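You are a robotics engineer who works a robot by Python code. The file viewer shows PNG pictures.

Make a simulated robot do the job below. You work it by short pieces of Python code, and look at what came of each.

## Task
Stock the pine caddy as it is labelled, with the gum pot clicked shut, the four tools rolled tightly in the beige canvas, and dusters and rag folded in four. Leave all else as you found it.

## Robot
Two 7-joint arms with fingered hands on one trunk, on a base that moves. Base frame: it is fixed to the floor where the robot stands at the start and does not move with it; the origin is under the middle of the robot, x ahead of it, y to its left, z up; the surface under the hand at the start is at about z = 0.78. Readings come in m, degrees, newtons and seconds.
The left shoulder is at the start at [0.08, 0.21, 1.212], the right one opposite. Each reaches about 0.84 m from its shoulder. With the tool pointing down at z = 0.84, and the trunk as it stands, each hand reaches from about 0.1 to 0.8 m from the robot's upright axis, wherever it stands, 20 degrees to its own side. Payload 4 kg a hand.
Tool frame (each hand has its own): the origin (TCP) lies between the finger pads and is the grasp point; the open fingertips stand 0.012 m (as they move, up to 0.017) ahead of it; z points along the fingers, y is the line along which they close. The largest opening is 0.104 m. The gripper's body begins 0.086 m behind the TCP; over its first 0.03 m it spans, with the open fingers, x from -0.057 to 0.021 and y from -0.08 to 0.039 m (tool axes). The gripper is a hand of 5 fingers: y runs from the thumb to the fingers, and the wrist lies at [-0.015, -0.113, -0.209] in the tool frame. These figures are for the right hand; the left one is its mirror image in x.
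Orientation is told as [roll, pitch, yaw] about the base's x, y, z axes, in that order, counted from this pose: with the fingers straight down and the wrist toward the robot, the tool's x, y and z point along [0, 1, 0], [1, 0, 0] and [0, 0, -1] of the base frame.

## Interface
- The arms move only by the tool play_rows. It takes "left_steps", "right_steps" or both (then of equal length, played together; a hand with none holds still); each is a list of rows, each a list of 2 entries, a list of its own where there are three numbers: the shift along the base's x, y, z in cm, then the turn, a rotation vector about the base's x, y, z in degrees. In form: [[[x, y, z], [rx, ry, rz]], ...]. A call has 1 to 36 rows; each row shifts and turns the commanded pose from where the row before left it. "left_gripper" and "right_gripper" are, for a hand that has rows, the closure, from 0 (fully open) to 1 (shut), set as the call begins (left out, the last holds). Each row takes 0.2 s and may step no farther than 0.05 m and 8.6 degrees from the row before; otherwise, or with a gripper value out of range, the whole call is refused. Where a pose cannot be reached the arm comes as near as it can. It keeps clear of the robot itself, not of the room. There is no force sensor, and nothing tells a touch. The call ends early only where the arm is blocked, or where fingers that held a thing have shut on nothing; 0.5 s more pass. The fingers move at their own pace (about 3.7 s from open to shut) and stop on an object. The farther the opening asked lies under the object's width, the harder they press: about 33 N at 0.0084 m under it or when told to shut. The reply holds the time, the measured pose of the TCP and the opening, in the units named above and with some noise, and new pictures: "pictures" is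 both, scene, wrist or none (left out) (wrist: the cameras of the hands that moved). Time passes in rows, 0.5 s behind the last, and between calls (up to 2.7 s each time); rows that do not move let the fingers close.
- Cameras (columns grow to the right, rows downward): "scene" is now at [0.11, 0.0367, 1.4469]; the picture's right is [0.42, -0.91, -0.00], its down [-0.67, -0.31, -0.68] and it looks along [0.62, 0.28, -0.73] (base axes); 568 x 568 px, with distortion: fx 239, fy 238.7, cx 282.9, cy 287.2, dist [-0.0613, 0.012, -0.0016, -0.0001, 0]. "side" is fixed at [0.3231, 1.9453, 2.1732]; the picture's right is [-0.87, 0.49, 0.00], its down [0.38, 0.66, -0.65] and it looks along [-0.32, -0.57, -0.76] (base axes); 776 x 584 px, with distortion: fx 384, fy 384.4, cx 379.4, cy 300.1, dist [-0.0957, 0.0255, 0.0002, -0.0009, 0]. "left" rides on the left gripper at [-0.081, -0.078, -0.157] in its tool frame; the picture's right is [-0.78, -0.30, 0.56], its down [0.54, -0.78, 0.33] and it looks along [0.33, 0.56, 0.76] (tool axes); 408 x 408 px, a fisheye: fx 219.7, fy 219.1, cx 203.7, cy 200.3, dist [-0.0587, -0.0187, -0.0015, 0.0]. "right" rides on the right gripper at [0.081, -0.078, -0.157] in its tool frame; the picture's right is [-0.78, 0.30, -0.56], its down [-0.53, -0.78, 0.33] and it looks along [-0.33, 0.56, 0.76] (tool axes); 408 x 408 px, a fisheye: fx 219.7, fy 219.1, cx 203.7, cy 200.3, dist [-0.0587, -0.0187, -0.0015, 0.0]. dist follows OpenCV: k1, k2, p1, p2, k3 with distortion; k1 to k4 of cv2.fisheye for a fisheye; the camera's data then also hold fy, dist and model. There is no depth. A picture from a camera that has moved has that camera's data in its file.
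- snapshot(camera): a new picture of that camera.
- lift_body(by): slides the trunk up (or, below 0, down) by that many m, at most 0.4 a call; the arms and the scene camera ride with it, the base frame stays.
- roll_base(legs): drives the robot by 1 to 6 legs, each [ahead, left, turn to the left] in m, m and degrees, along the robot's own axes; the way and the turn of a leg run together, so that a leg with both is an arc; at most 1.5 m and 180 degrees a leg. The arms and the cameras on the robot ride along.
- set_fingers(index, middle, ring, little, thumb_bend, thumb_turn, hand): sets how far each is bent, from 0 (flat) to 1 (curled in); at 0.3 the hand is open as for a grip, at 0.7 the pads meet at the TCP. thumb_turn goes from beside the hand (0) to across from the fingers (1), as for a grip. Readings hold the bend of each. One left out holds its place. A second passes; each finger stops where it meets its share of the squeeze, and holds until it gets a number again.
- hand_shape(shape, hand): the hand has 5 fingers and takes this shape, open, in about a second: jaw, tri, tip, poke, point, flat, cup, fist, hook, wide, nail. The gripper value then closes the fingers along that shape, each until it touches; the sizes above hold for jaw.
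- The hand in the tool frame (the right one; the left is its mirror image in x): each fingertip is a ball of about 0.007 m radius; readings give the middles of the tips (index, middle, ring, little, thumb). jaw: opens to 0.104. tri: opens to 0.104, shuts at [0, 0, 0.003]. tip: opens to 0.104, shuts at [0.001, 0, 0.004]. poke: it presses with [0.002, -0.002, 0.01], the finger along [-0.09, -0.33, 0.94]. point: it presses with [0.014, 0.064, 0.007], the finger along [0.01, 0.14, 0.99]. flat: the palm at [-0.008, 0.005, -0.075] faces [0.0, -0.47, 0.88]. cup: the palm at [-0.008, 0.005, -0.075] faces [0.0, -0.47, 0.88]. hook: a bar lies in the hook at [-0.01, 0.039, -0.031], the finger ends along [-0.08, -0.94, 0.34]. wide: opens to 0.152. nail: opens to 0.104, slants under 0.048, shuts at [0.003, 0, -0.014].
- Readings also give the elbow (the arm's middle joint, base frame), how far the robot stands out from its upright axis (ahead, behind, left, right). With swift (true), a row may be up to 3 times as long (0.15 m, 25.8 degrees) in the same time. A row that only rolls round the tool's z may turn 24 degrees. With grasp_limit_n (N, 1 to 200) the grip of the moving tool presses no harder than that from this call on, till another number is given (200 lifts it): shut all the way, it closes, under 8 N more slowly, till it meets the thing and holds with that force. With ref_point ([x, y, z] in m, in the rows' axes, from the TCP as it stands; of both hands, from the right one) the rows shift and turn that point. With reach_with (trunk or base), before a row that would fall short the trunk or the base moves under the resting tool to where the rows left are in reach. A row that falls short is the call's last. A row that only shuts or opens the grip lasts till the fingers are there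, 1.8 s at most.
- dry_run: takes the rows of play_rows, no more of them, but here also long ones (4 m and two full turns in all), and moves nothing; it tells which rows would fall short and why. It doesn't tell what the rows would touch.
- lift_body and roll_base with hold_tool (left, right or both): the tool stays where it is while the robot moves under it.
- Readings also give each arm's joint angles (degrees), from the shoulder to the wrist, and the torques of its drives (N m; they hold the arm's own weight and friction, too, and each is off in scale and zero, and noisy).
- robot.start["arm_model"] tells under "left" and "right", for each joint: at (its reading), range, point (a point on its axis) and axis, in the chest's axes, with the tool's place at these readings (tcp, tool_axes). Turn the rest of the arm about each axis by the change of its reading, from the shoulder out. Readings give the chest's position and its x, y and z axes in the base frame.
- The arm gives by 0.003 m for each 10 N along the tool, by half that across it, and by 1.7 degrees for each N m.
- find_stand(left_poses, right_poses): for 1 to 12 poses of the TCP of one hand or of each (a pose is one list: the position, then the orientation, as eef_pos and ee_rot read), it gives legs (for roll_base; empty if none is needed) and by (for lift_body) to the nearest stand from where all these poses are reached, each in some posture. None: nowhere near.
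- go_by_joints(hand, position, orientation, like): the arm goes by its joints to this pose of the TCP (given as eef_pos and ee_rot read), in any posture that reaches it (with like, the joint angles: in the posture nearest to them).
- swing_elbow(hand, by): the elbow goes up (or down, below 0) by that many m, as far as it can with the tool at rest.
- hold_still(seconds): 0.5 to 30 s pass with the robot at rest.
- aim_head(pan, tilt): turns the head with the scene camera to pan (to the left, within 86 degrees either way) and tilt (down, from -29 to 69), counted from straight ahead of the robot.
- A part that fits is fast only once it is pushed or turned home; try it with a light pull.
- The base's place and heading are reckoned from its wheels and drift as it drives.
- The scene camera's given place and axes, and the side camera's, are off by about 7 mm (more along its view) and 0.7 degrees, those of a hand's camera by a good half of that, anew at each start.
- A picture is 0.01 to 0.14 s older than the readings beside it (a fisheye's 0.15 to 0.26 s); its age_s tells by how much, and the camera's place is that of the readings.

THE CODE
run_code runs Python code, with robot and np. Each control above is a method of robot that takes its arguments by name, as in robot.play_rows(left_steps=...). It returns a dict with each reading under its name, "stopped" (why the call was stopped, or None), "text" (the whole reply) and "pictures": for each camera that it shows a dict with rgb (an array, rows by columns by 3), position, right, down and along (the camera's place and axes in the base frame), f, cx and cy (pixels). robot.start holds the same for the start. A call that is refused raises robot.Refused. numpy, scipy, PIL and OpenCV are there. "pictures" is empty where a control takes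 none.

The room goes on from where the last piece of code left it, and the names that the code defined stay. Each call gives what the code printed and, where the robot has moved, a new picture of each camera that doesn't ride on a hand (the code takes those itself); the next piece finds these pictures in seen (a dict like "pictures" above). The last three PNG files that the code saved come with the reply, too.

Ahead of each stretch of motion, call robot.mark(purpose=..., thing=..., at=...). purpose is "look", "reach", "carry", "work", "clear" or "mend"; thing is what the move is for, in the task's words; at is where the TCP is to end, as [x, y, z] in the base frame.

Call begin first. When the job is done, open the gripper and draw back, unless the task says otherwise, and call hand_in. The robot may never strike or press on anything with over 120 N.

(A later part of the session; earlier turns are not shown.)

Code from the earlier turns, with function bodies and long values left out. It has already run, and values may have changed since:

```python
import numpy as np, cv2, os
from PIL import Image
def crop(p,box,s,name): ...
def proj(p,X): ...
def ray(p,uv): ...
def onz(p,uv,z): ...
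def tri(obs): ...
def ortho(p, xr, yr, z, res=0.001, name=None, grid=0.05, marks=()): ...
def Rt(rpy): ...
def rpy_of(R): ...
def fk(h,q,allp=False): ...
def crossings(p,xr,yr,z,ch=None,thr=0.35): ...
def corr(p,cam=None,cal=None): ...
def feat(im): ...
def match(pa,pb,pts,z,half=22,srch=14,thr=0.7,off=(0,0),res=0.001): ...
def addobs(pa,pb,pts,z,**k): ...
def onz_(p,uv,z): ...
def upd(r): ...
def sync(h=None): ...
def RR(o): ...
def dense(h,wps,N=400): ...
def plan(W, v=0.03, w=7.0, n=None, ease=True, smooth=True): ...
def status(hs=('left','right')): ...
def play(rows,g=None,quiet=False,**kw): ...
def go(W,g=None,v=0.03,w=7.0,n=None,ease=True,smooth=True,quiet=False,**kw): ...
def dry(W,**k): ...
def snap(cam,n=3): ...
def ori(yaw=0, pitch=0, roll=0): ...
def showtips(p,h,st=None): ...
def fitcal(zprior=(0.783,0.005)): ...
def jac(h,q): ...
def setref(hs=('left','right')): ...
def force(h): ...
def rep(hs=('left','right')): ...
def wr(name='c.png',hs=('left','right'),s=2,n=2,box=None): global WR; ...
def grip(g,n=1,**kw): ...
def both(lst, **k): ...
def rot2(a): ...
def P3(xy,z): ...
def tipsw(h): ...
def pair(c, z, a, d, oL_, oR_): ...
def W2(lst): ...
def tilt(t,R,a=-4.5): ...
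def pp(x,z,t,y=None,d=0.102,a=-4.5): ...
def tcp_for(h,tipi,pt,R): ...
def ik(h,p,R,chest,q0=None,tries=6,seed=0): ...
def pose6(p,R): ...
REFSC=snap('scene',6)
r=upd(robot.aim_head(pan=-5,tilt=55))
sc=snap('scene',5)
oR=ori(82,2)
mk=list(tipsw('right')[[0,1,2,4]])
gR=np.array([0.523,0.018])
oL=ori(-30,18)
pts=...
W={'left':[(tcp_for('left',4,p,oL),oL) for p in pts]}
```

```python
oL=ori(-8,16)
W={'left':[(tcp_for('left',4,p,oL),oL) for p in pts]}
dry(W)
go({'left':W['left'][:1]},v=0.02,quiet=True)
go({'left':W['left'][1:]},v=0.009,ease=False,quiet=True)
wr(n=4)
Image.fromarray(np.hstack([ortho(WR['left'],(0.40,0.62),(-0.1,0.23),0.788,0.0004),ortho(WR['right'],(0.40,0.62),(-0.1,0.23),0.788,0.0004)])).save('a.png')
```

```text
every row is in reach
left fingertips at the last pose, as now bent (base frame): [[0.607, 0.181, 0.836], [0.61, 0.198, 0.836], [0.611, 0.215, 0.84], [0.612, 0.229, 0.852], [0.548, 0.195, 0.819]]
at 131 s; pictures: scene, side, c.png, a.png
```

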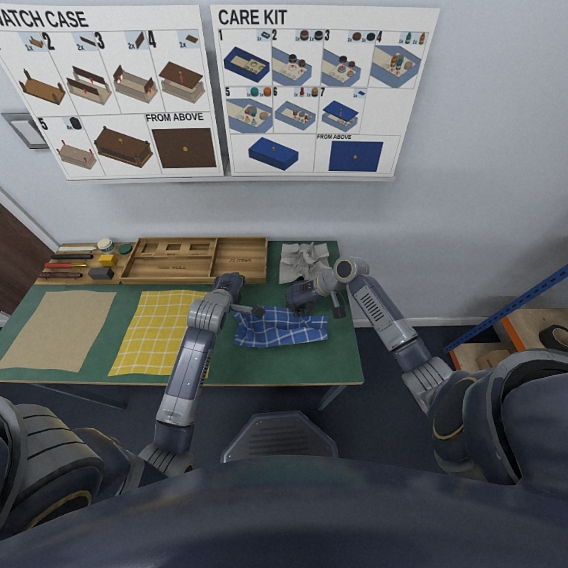

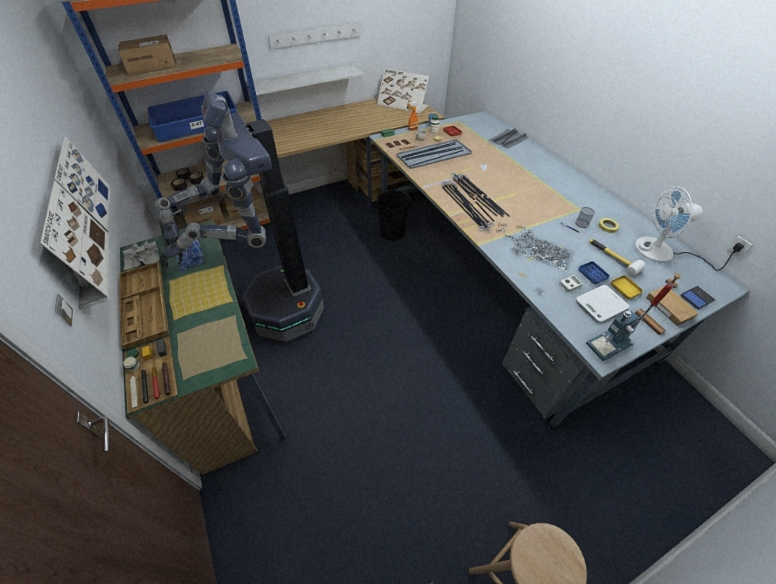

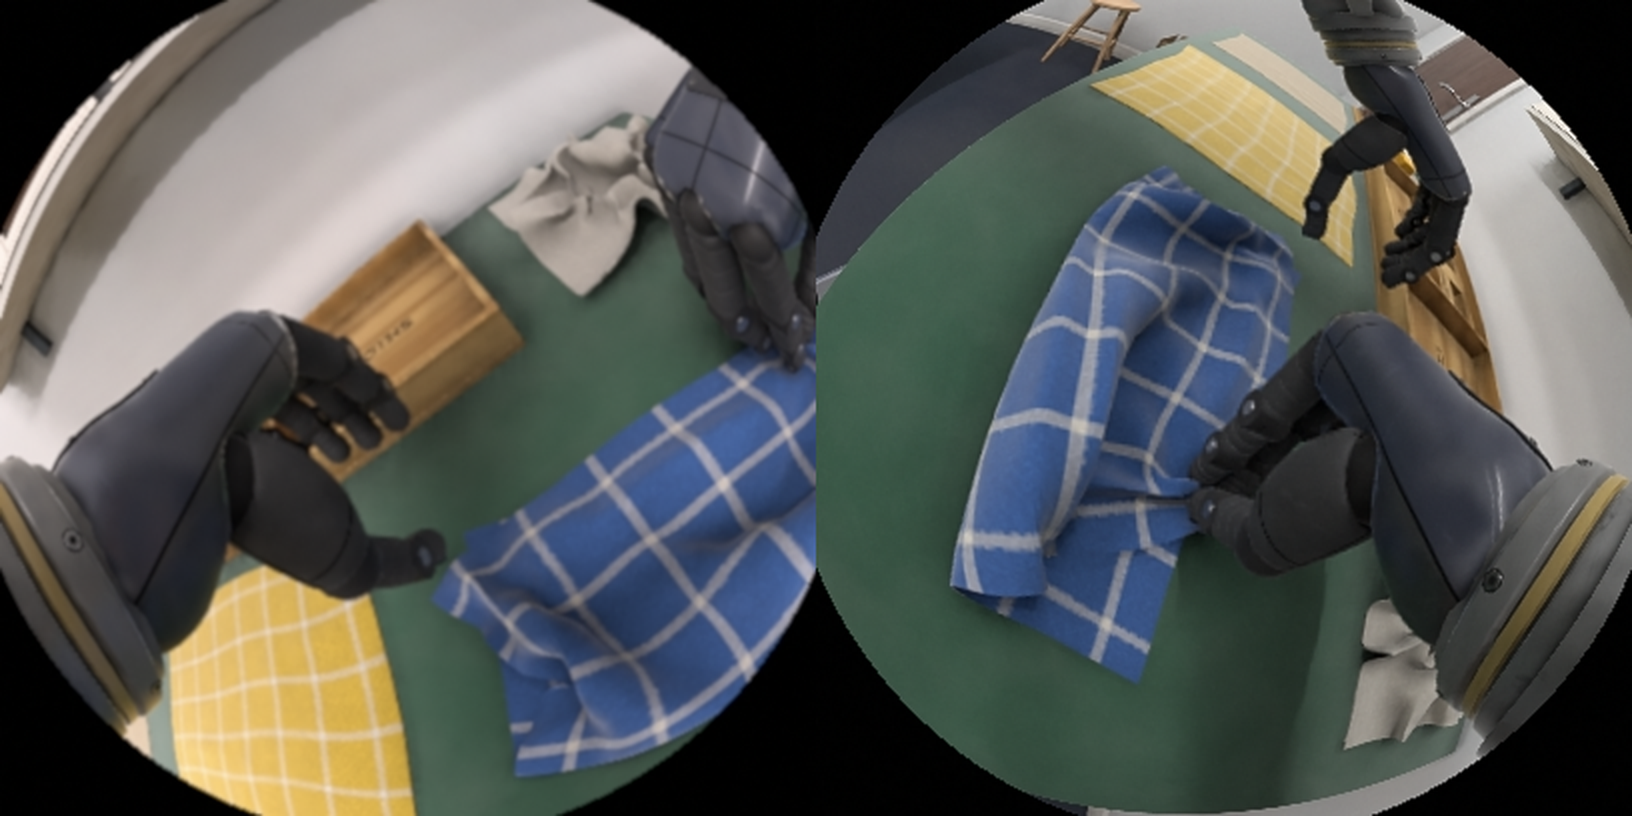

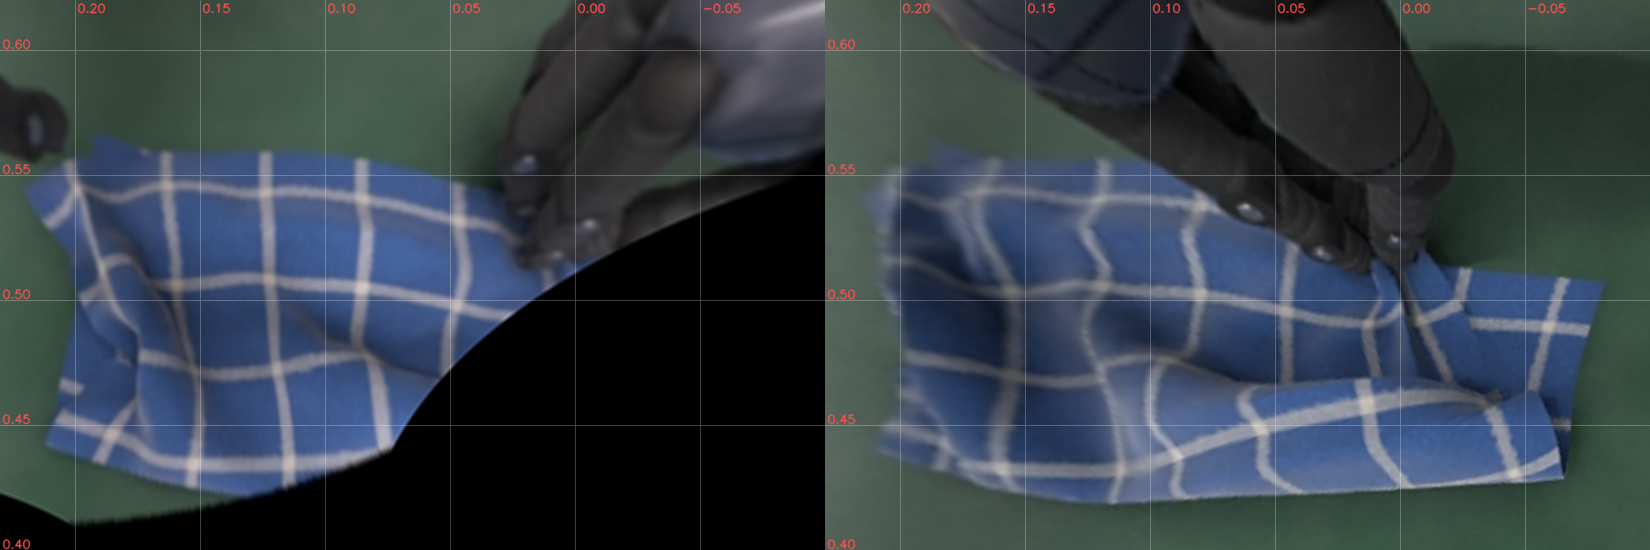

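```python
gL=np.array([0.519,0.174]); oL=ori(-15,2)
go({'left':[(P3(gL+[0.01,0.004],0.825),oL),(P3(gL,0.805),oL)]},v=0.015,quiet=True); setref(['left'])
go({'left':[(P3(gL,0.7905),oL)]},v=0.006,quiet=True); rep(['left'])
grip({'left':1},1); rep(['left'])
go({'left':[(P3(gL,0.83),oL)],'right':[(P3(gR+[-0.01,-0.015],0.83),oR)]},v=0.012,quiet=True); rep()
wr()
```

```text
l cmd z 0.7905 err [0.3 0.  3. ] F [-0.6  0.1  5.5] gap 0.0472 tipz [  3.6   4.3  -0.2 -12.5   2.7] tipy [ 31.3  30.6  31.2  33.  -31.6]
l cmd z 0.7905 err [ 0.1 -0.1  1.7] F [-0.2 -0.8  3.4] gap 0.0 tipz [  3.2   2.    0.  -12.    0.4] tipy [ -0.5  -2.9  -0.8   1.9 -13.1]
l cmd z 0.8300 err [ 0.2 -0.1  0.2] F [ 0.3 -2.9 -0.3] gap 0.0 tipz [  3.    2.8   0.  -12.    0.6] tipy [ -1.   -2.3  -0.8   1.9 -12.1]
r cmd z 0.8300 err [1.  0.5 0. ] F [ 0.8  3.5 -1.3] gap 0.0 tipz [  2.5   3.    0.  -11.7   0.9] tipy [ -1.   -3.3  -0.6   1.9 -13.9]
at 138 s; pictures: scene, side, c.png
```

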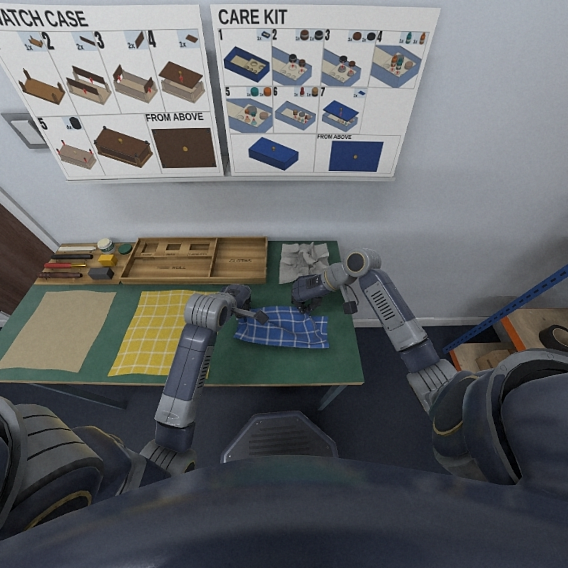

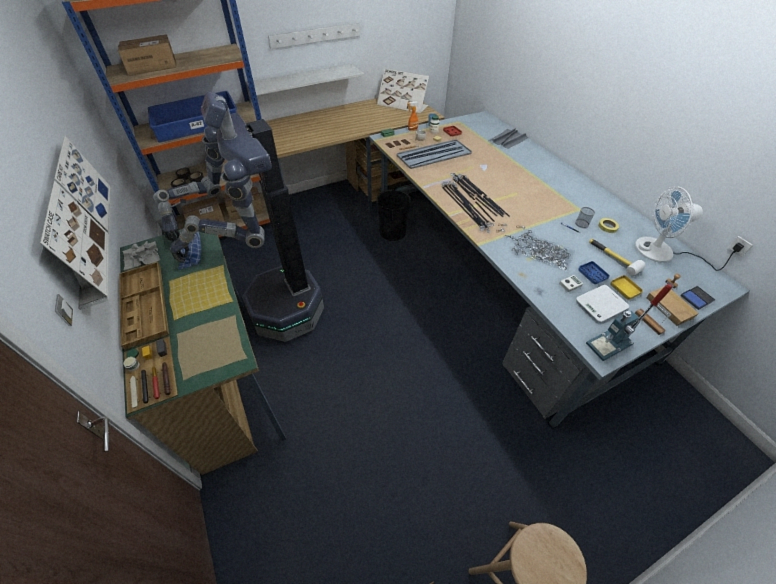

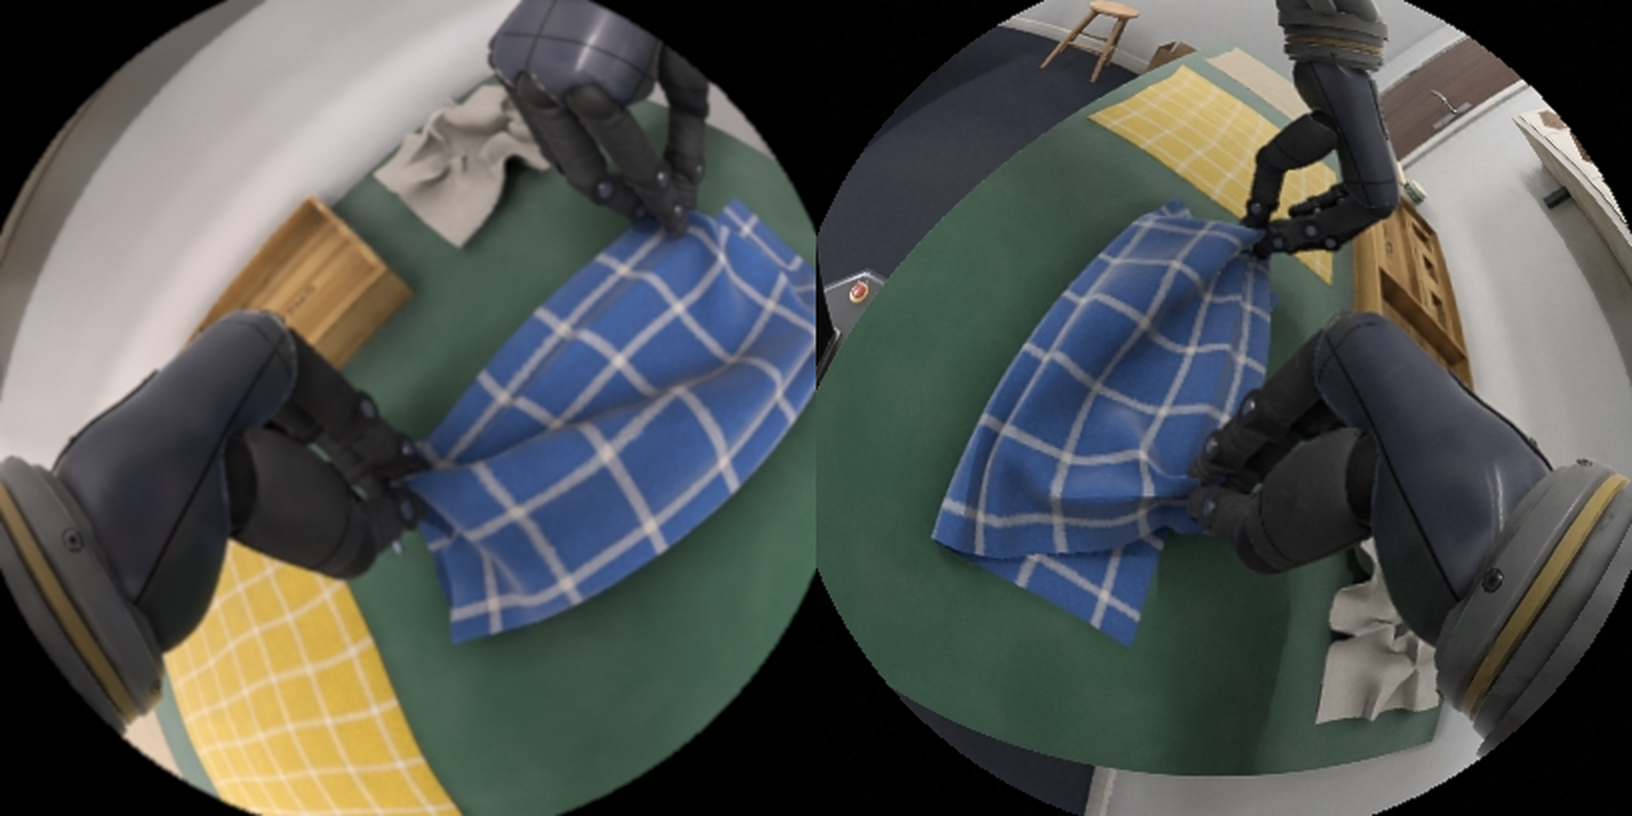

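```python
bL=ori(-22,0); bR=ori(72,0)
def pq(x,y,z,tl,tr,d=0.0835,a=-4): return pair((x,y),z,a,d,tilt(tl,bL),tilt(tr,bR))
W=W2([pq(0.50,0.08,0.90,10,20),pq(0.51,0.05,1.0,25,45),pq(0.55,0.0,1.058,35,60),pq(0.575,-0.05,1.058,35,60)])
dry(W)
robot.mark(purpose='mend',thing='blue duster',at=[0.58,0.03,1.058])
go(W,v=0.022)
wr()
sc=snap('scene',3); crop(sc,(220,220,400,400),5,'a.png')
```

```text
every row is in reach
left fingertips at the last pose, as now bent (base frame): [[0.581, 0.028, 1.054], [0.585, 0.044, 1.056], [0.59, 0.06, 1.063], [0.589, 0.072, 1.076], [0.573, 0.039, 1.051]]
right fingertips at the last pose, as now bent (base frame): [[0.57, -0.132, 1.051], [0.577, -0.139, 1.065], [0.583, -0.14, 1.081], [0.58, -0.142, 1.101], [0.568, -0.146, 1.055]]
left pos [0.5812, 0.033, 1.0578] rot [12.0, -32.8, -25.4] gap 0.0 err mm [ 0.4 -0.3 -0.2] q [-47.6, 28.6, 5.7, 108.8, -28.2, -69.8, 6.6] tq [0.13, 9.28, -0.15, 5.06, -0.35, 1.25, -0.02]
right pos [0.57, -0.1329, 1.0578] rot [-59.4, -11.9, 78.4] gap 0.0 err mm [ 0.8  0.4 -0.2] q [77.8, 26.6, -57.3, 121.3, 66.9, -66.0, -88.4] tq [-0.18, 5.63, 2.1, 3.94, 0.48, 1.21, 0.0]
at 144 s; pictures: scene, side, c.png, a.png
```

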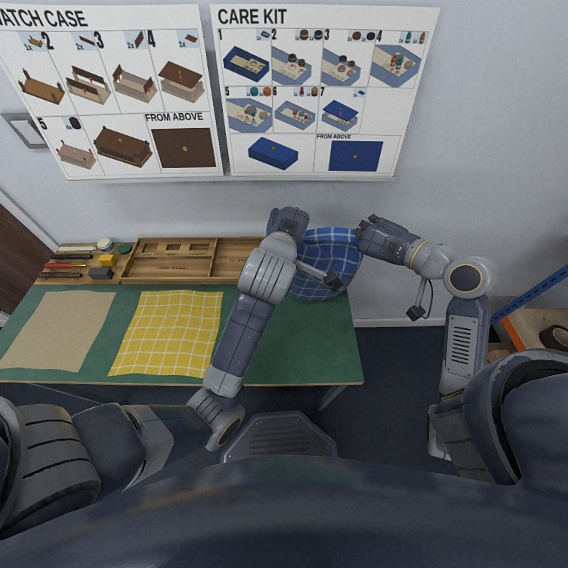

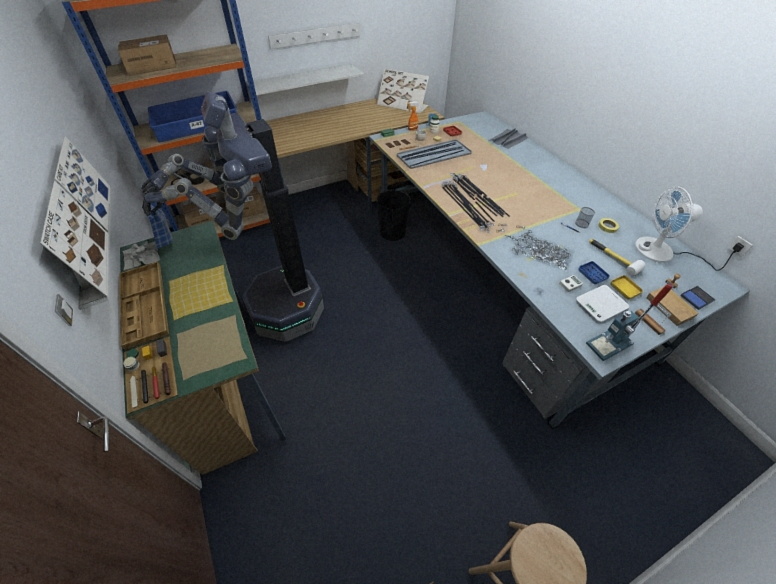

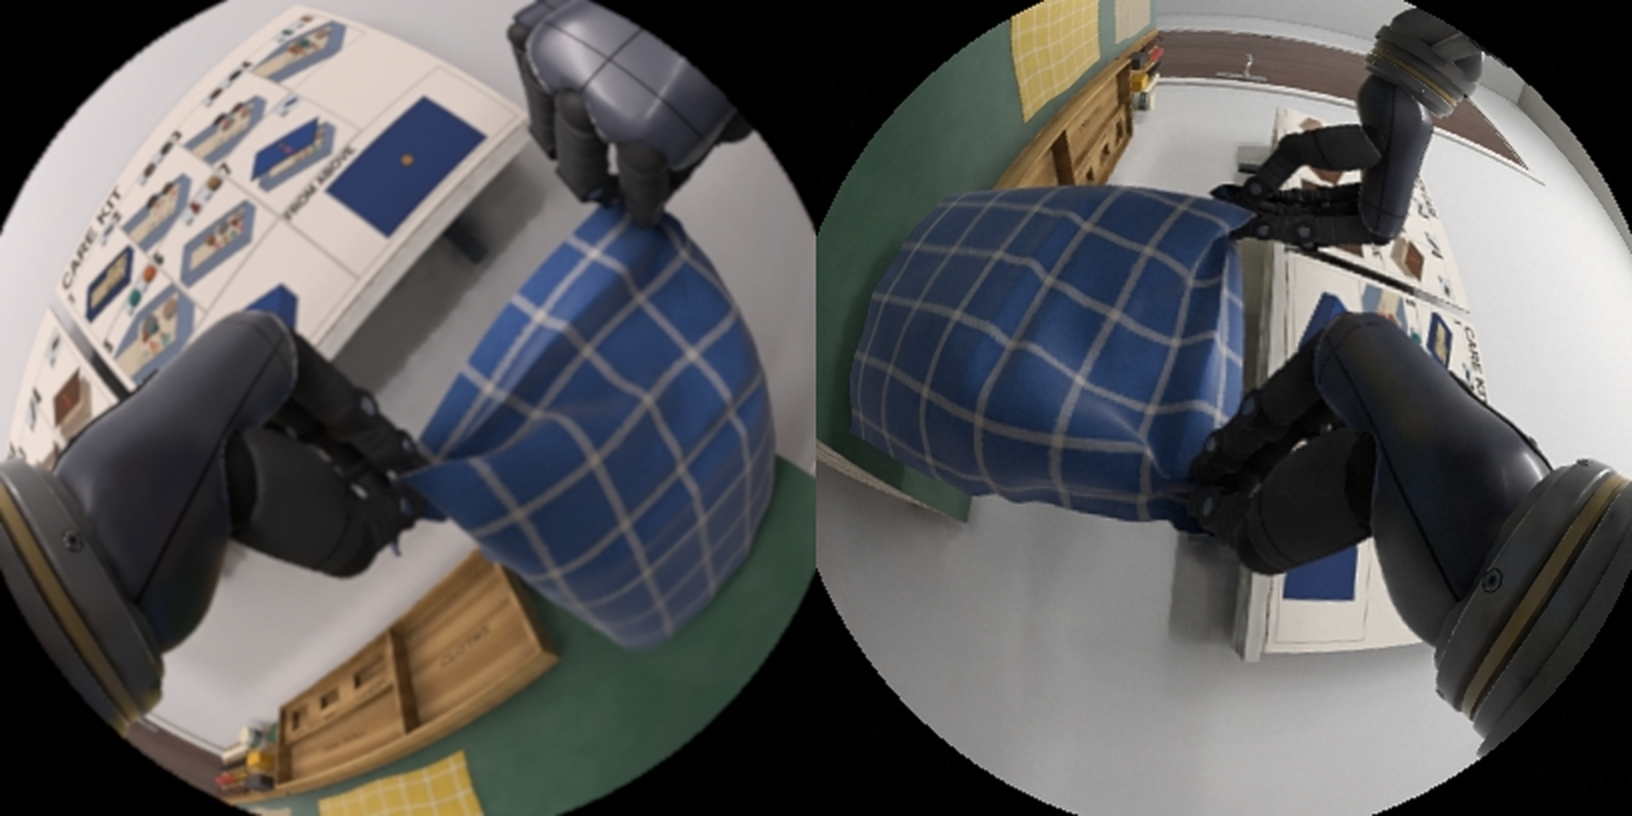

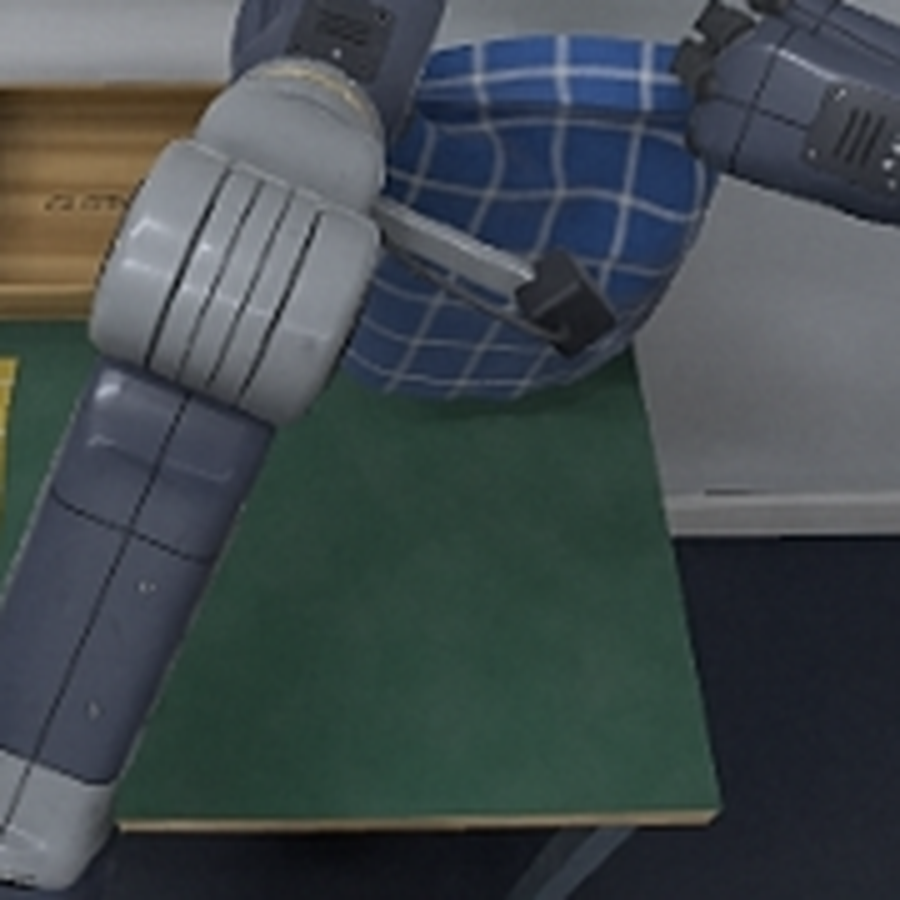

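```python
def yy(x): return -0.05+(0.575-x)*0.068
W=W2([pq(x,yy(x),z,tl,tr) for x,z,tl,tr in [(0.55,1.033,35,60),(0.50,1.0,30,55),(0.445,0.955,22,45),(0.405,0.905,12,35)]])
dry(W)
robot.mark(purpose='work',thing='blue duster',at=[0.41,0.045,0.905])
go(W,v=0.015)
wr()
sd=snap('side',4); sc=snap('scene',3)
Image.fromarray(np.hstack([ortho(sd,(0.28,0.70),(-0.25,0.2),0.784,0.0006),ortho(sc,(0.28,0.70),(-0.25,0.2),0.784,0.0006)])).save('a.png')
```

```text
every row is in reach
left fingertips at the last pose, as now bent (base frame): [[0.41, 0.038, 0.902], [0.414, 0.056, 0.902], [0.421, 0.071, 0.907], [0.426, 0.084, 0.92], [0.402, 0.05, 0.902]]
right fingertips at the last pose, as now bent (base frame): [[0.397, -0.121, 0.899], [0.409, -0.128, 0.908], [0.421, -0.129, 0.92], [0.427, -0.132, 0.939], [0.397, -0.135, 0.902]]
left pos [0.4109, 0.0455, 0.9048] rot [3.7, -11.3, -22.3] gap 0.0 err mm [ 0.1  0.6 -0.2] q [-59.1, 3.1, -0.7, 119.3, -29.8, -83.0, 29.2] tq [0.16, 5.26, 0.38, 5.52, -0.58, 0.8, -0.06]
right pos [0.4004, -0.1209, 0.9052] rot [-34.0, -7.5, 74.4] gap 0.0 err mm [1.2 0.8 0.2] q [79.4, -19.4, -27.1, 130.9, 49.6, -109.7, -117.8] tq [0.34, -0.22, -1.1, 4.83, 0.93, 0.25, -0.03]
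at 149 s; pictures: scene, side, c.png, a.png
```

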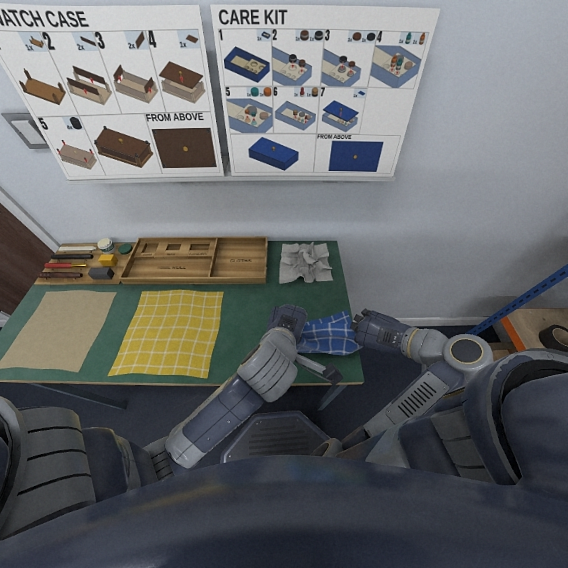

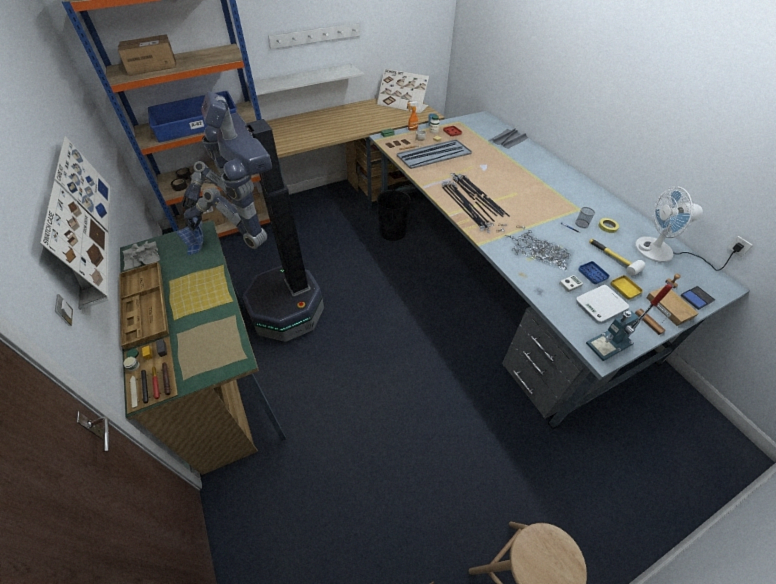

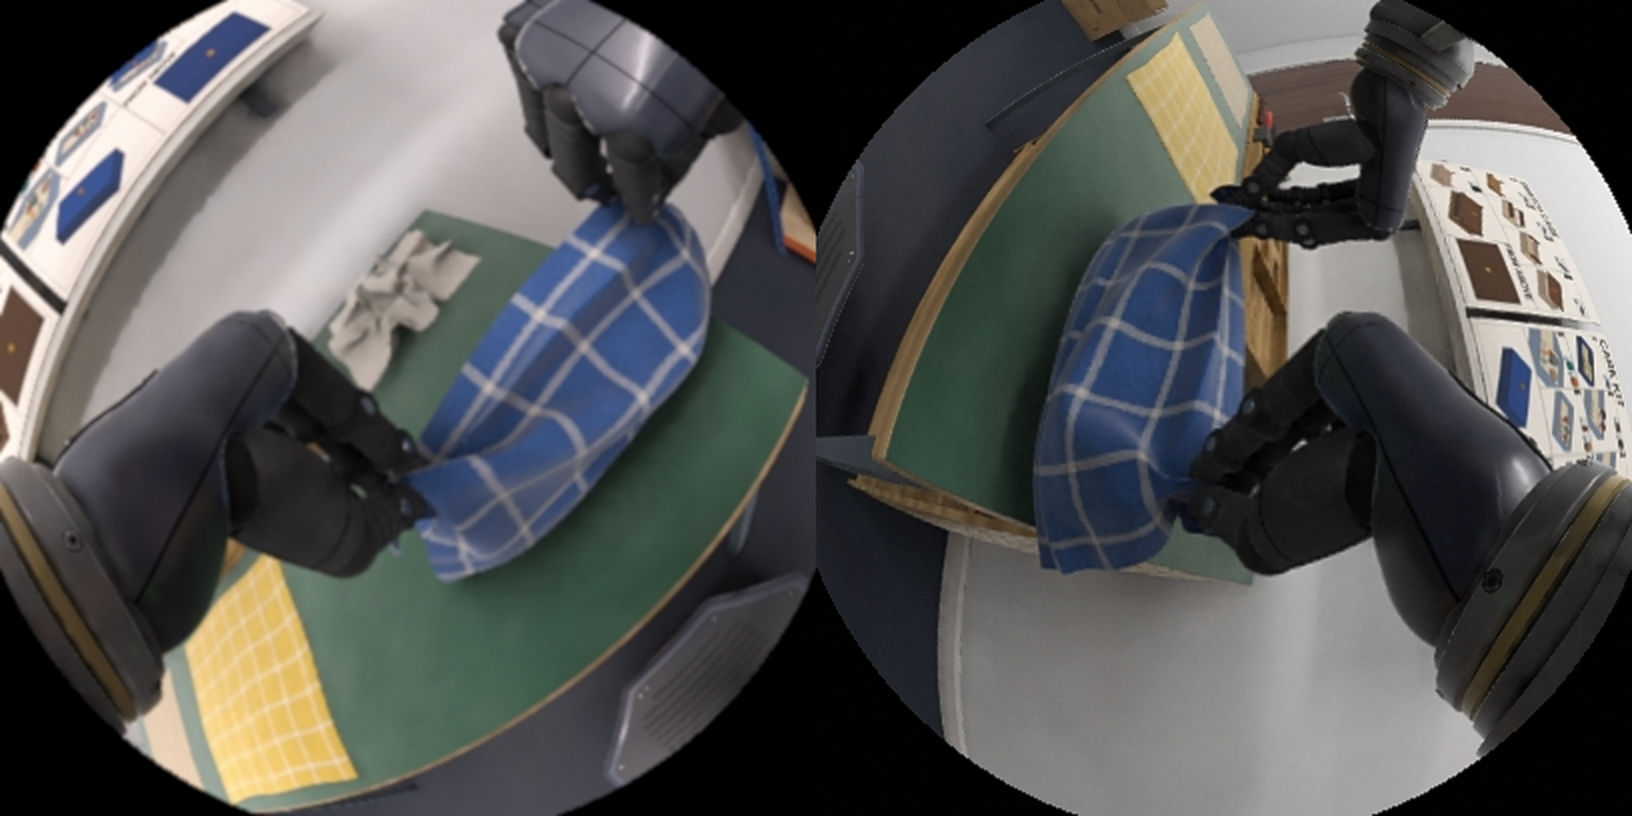

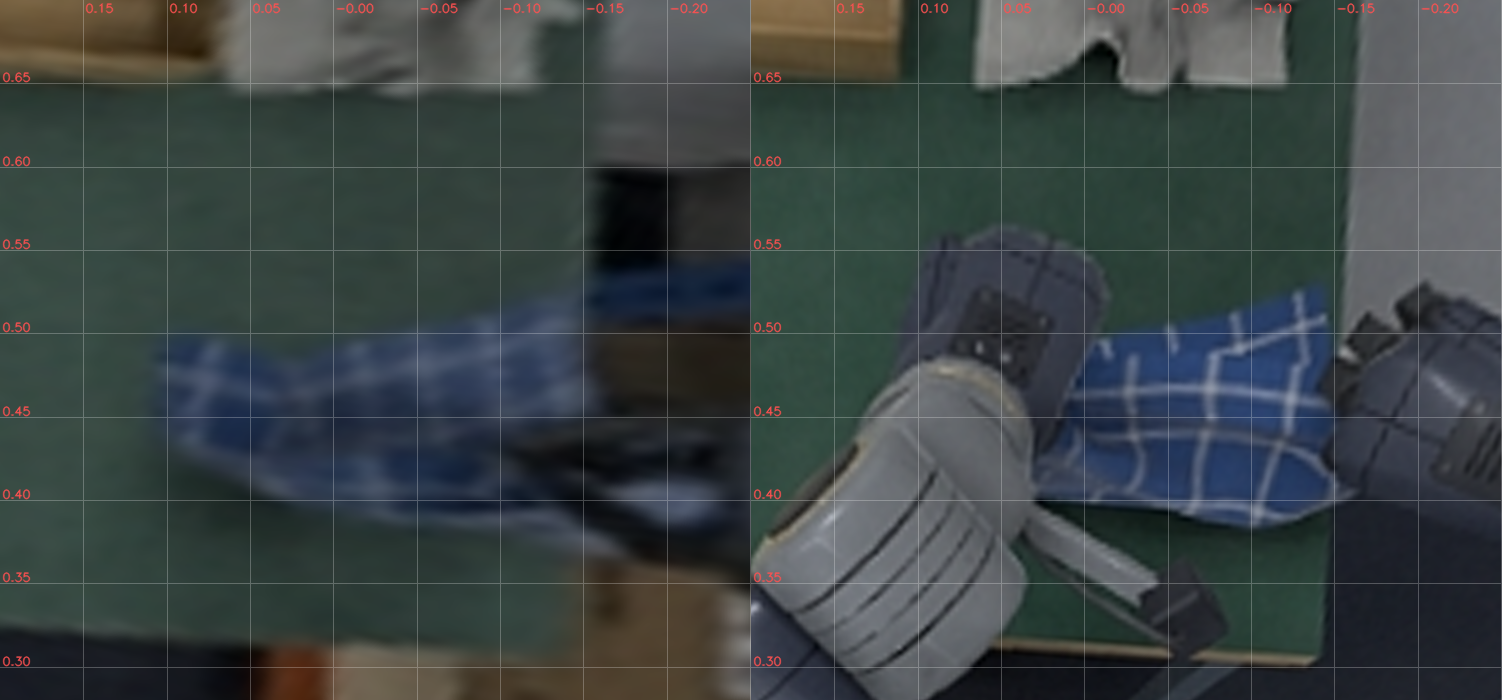

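```python
bL=ori(2,0); bR=ori(85,0)
def yy(x): return -0.073+(0.575-x)*0.068
W=W2([pq(x,yy(x),z,tl,tr,d=0.082) for x,z,tl,tr in [(0.48,0.98,15,55),(0.56,1.04,15,70),(0.59,1.058,15,75)]])
dry(W)
robot.mark(purpose='mend',thing='blue duster',at=[0.595,0.01,1.058])
go(W,v=0.022)
wr()
sc=snap('scene',3); crop(sc,(220,200,400,380),5,'a.png'); sd=snap('side',3); crop(sd,(120,150,250,280),7,'b.png')
```

```text
every row is in reach
left fingertips at the last pose, as now bent (base frame): [[0.598, 0.001, 1.055], [0.595, 0.019, 1.054], [0.595, 0.036, 1.057], [0.594, 0.051, 1.069], [0.586, 0.009, 1.054]]
right fingertips at the last pose, as now bent (base frame): [[0.586, -0.156, 1.052], [0.591, -0.159, 1.068], [0.592, -0.156, 1.084], [0.585, -0.154, 1.103], [0.585, -0.169, 1.058]]
left pos [0.5966, 0.0079, 1.0575] rot [-1.7, -14.9, 2.2] gap 0.0 err mm [ 0.9  0.1 -0.5] q [-50.1, 48.8, 6.2, 88.4, -38.1, -92.3, 28.9] tq [0.17, 13.47, -0.81, 4.25, -0.47, 0.9, -0.06]
right pos [0.5856, -0.1564, 1.0578] rot [-74.9, -0.8, 85.6] gap 0.0 err mm [ 1.3 -0.6 -0.2] q [66.8, 17.6, -38.8, 116.4, 70.6, -71.1, -121.3] tq [0.16, 5.08, 1.18, 4.32, 0.8, 0.98, 0.01]
at 156 s; pictures: scene, side, c.png, a.png, b.png
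```

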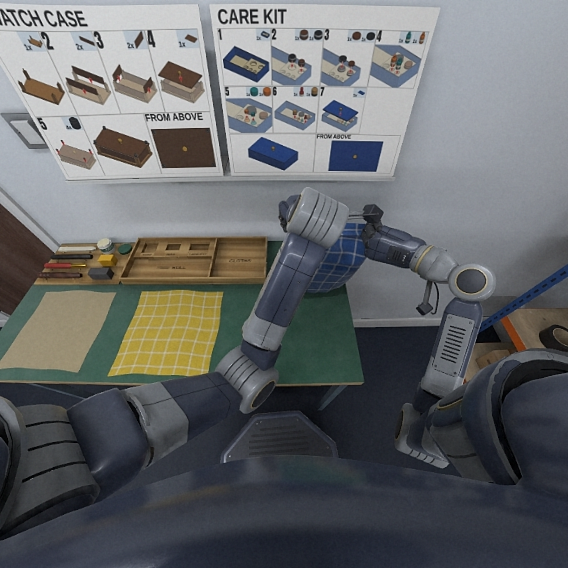

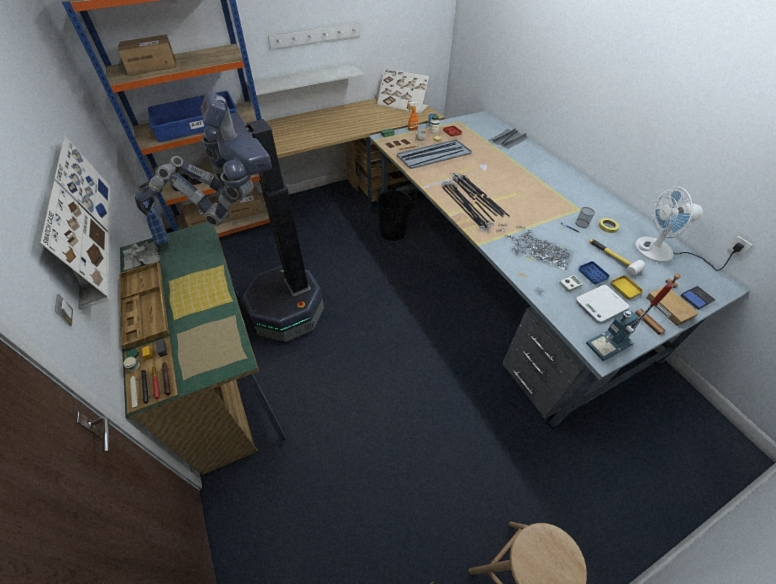

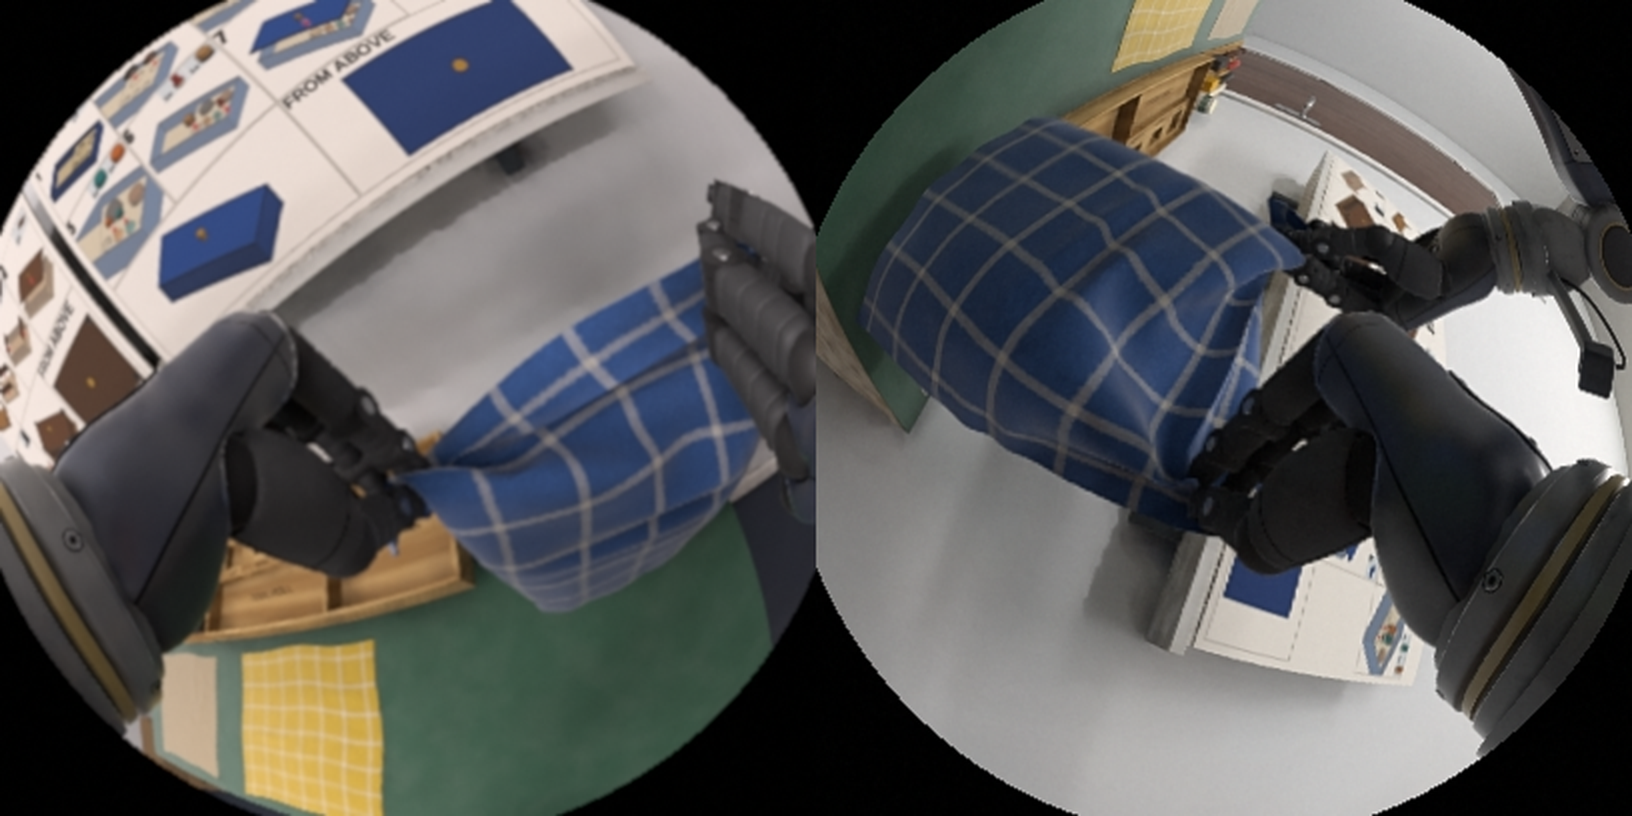

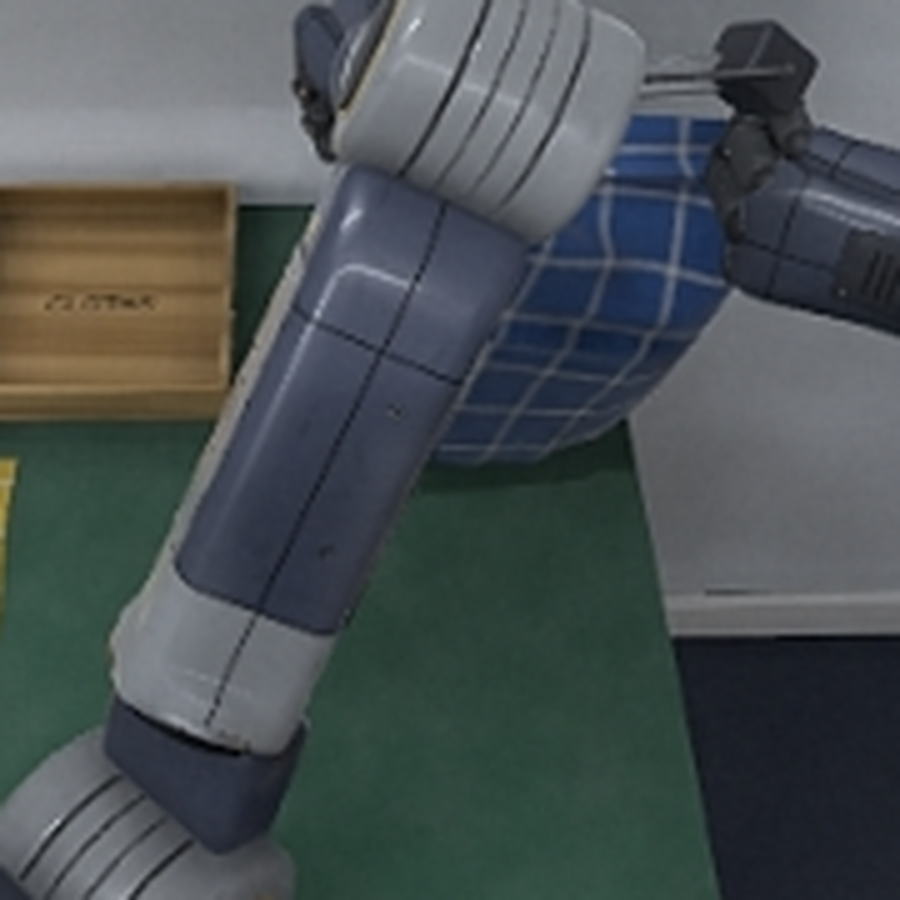

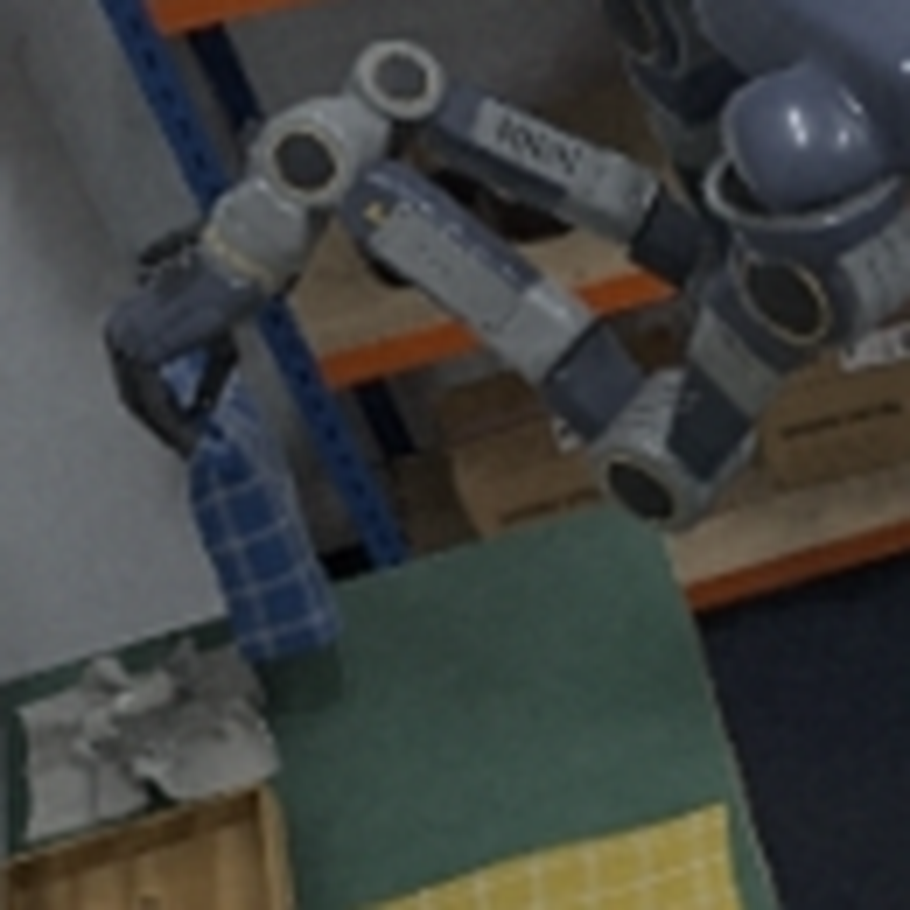

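```python
print(tri([(sc,(480/5+220,463/5+200)),(WR['right'],((925-816)/2,190/2))]))
print(tri([(sc,(540/5+220,458/5+200)),(WR['right'],((893-816)/2,240/2))]))
print(onz(sd,[(155.7,244.3)],0.80),onz(sd,[(155.7,244.3)],0.82))
W=W2([pq(x,yy(x),z,tl,tr,d=0.082) for x,z,tl,tr in [(0.575,1.035,15,75),(0.53,1.02,15,70),(0.48,1.0,15,60)]])
robot.mark(purpose='work',thing='blue duster',at=[0.41,0.02,0.905])
go(W,v=0.015)
wr()
sd=snap('side',4); sc=snap('scene',3); crop(sd,(130,170,230,270),8,'b.png')
Image.fromarray(np.hstack([ortho(sd,(0.28,0.70),(-0.25,0.2),0.784,0.0006),ortho(sc,(0.28,0.70),(-0.25,0.2),0.784,0.0006)])).save('a.png')
```

```text
(array([ 0.6025, -0.0559,  0.786 ]), [array([ 0.1, -0.6]), array([-0.4, -1.1])])
(array([ 0.6085, -0.0985,  0.7882]), [array([ 0.5, -2.2]), array([-1.5, -4.3])])
[[ 0.643  -0.0613  0.8   ]] [[ 0.6384 -0.032   0.82  ]]
left pos [0.4858, 0.0155, 0.9996] rot [-1.7, -15.0, 2.2] gap 0.0 err mm [ 0.1  0.2 -0.4] q [-59.9, 30.3, 1.6, 105.8, -43.6, -98.7, 38.6] tq [0.08, 10.01, -0.29, 4.13, -0.58, 0.82, -0.04]
right pos [0.4746, -0.1487, 1.0003] rot [-59.8, -0.5, 85.3] gap 0.0 err mm [ 0.3 -0.4  0.3] q [76.6, -0.2, -31.8, 129.8, 66.3, -98.2, -120.6] tq [-0.49, 2.71, 0.09, 3.94, 0.9, 0.77, 0.01]
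at 161 s; pictures: scene, side, c.png, b.png, a.png
```

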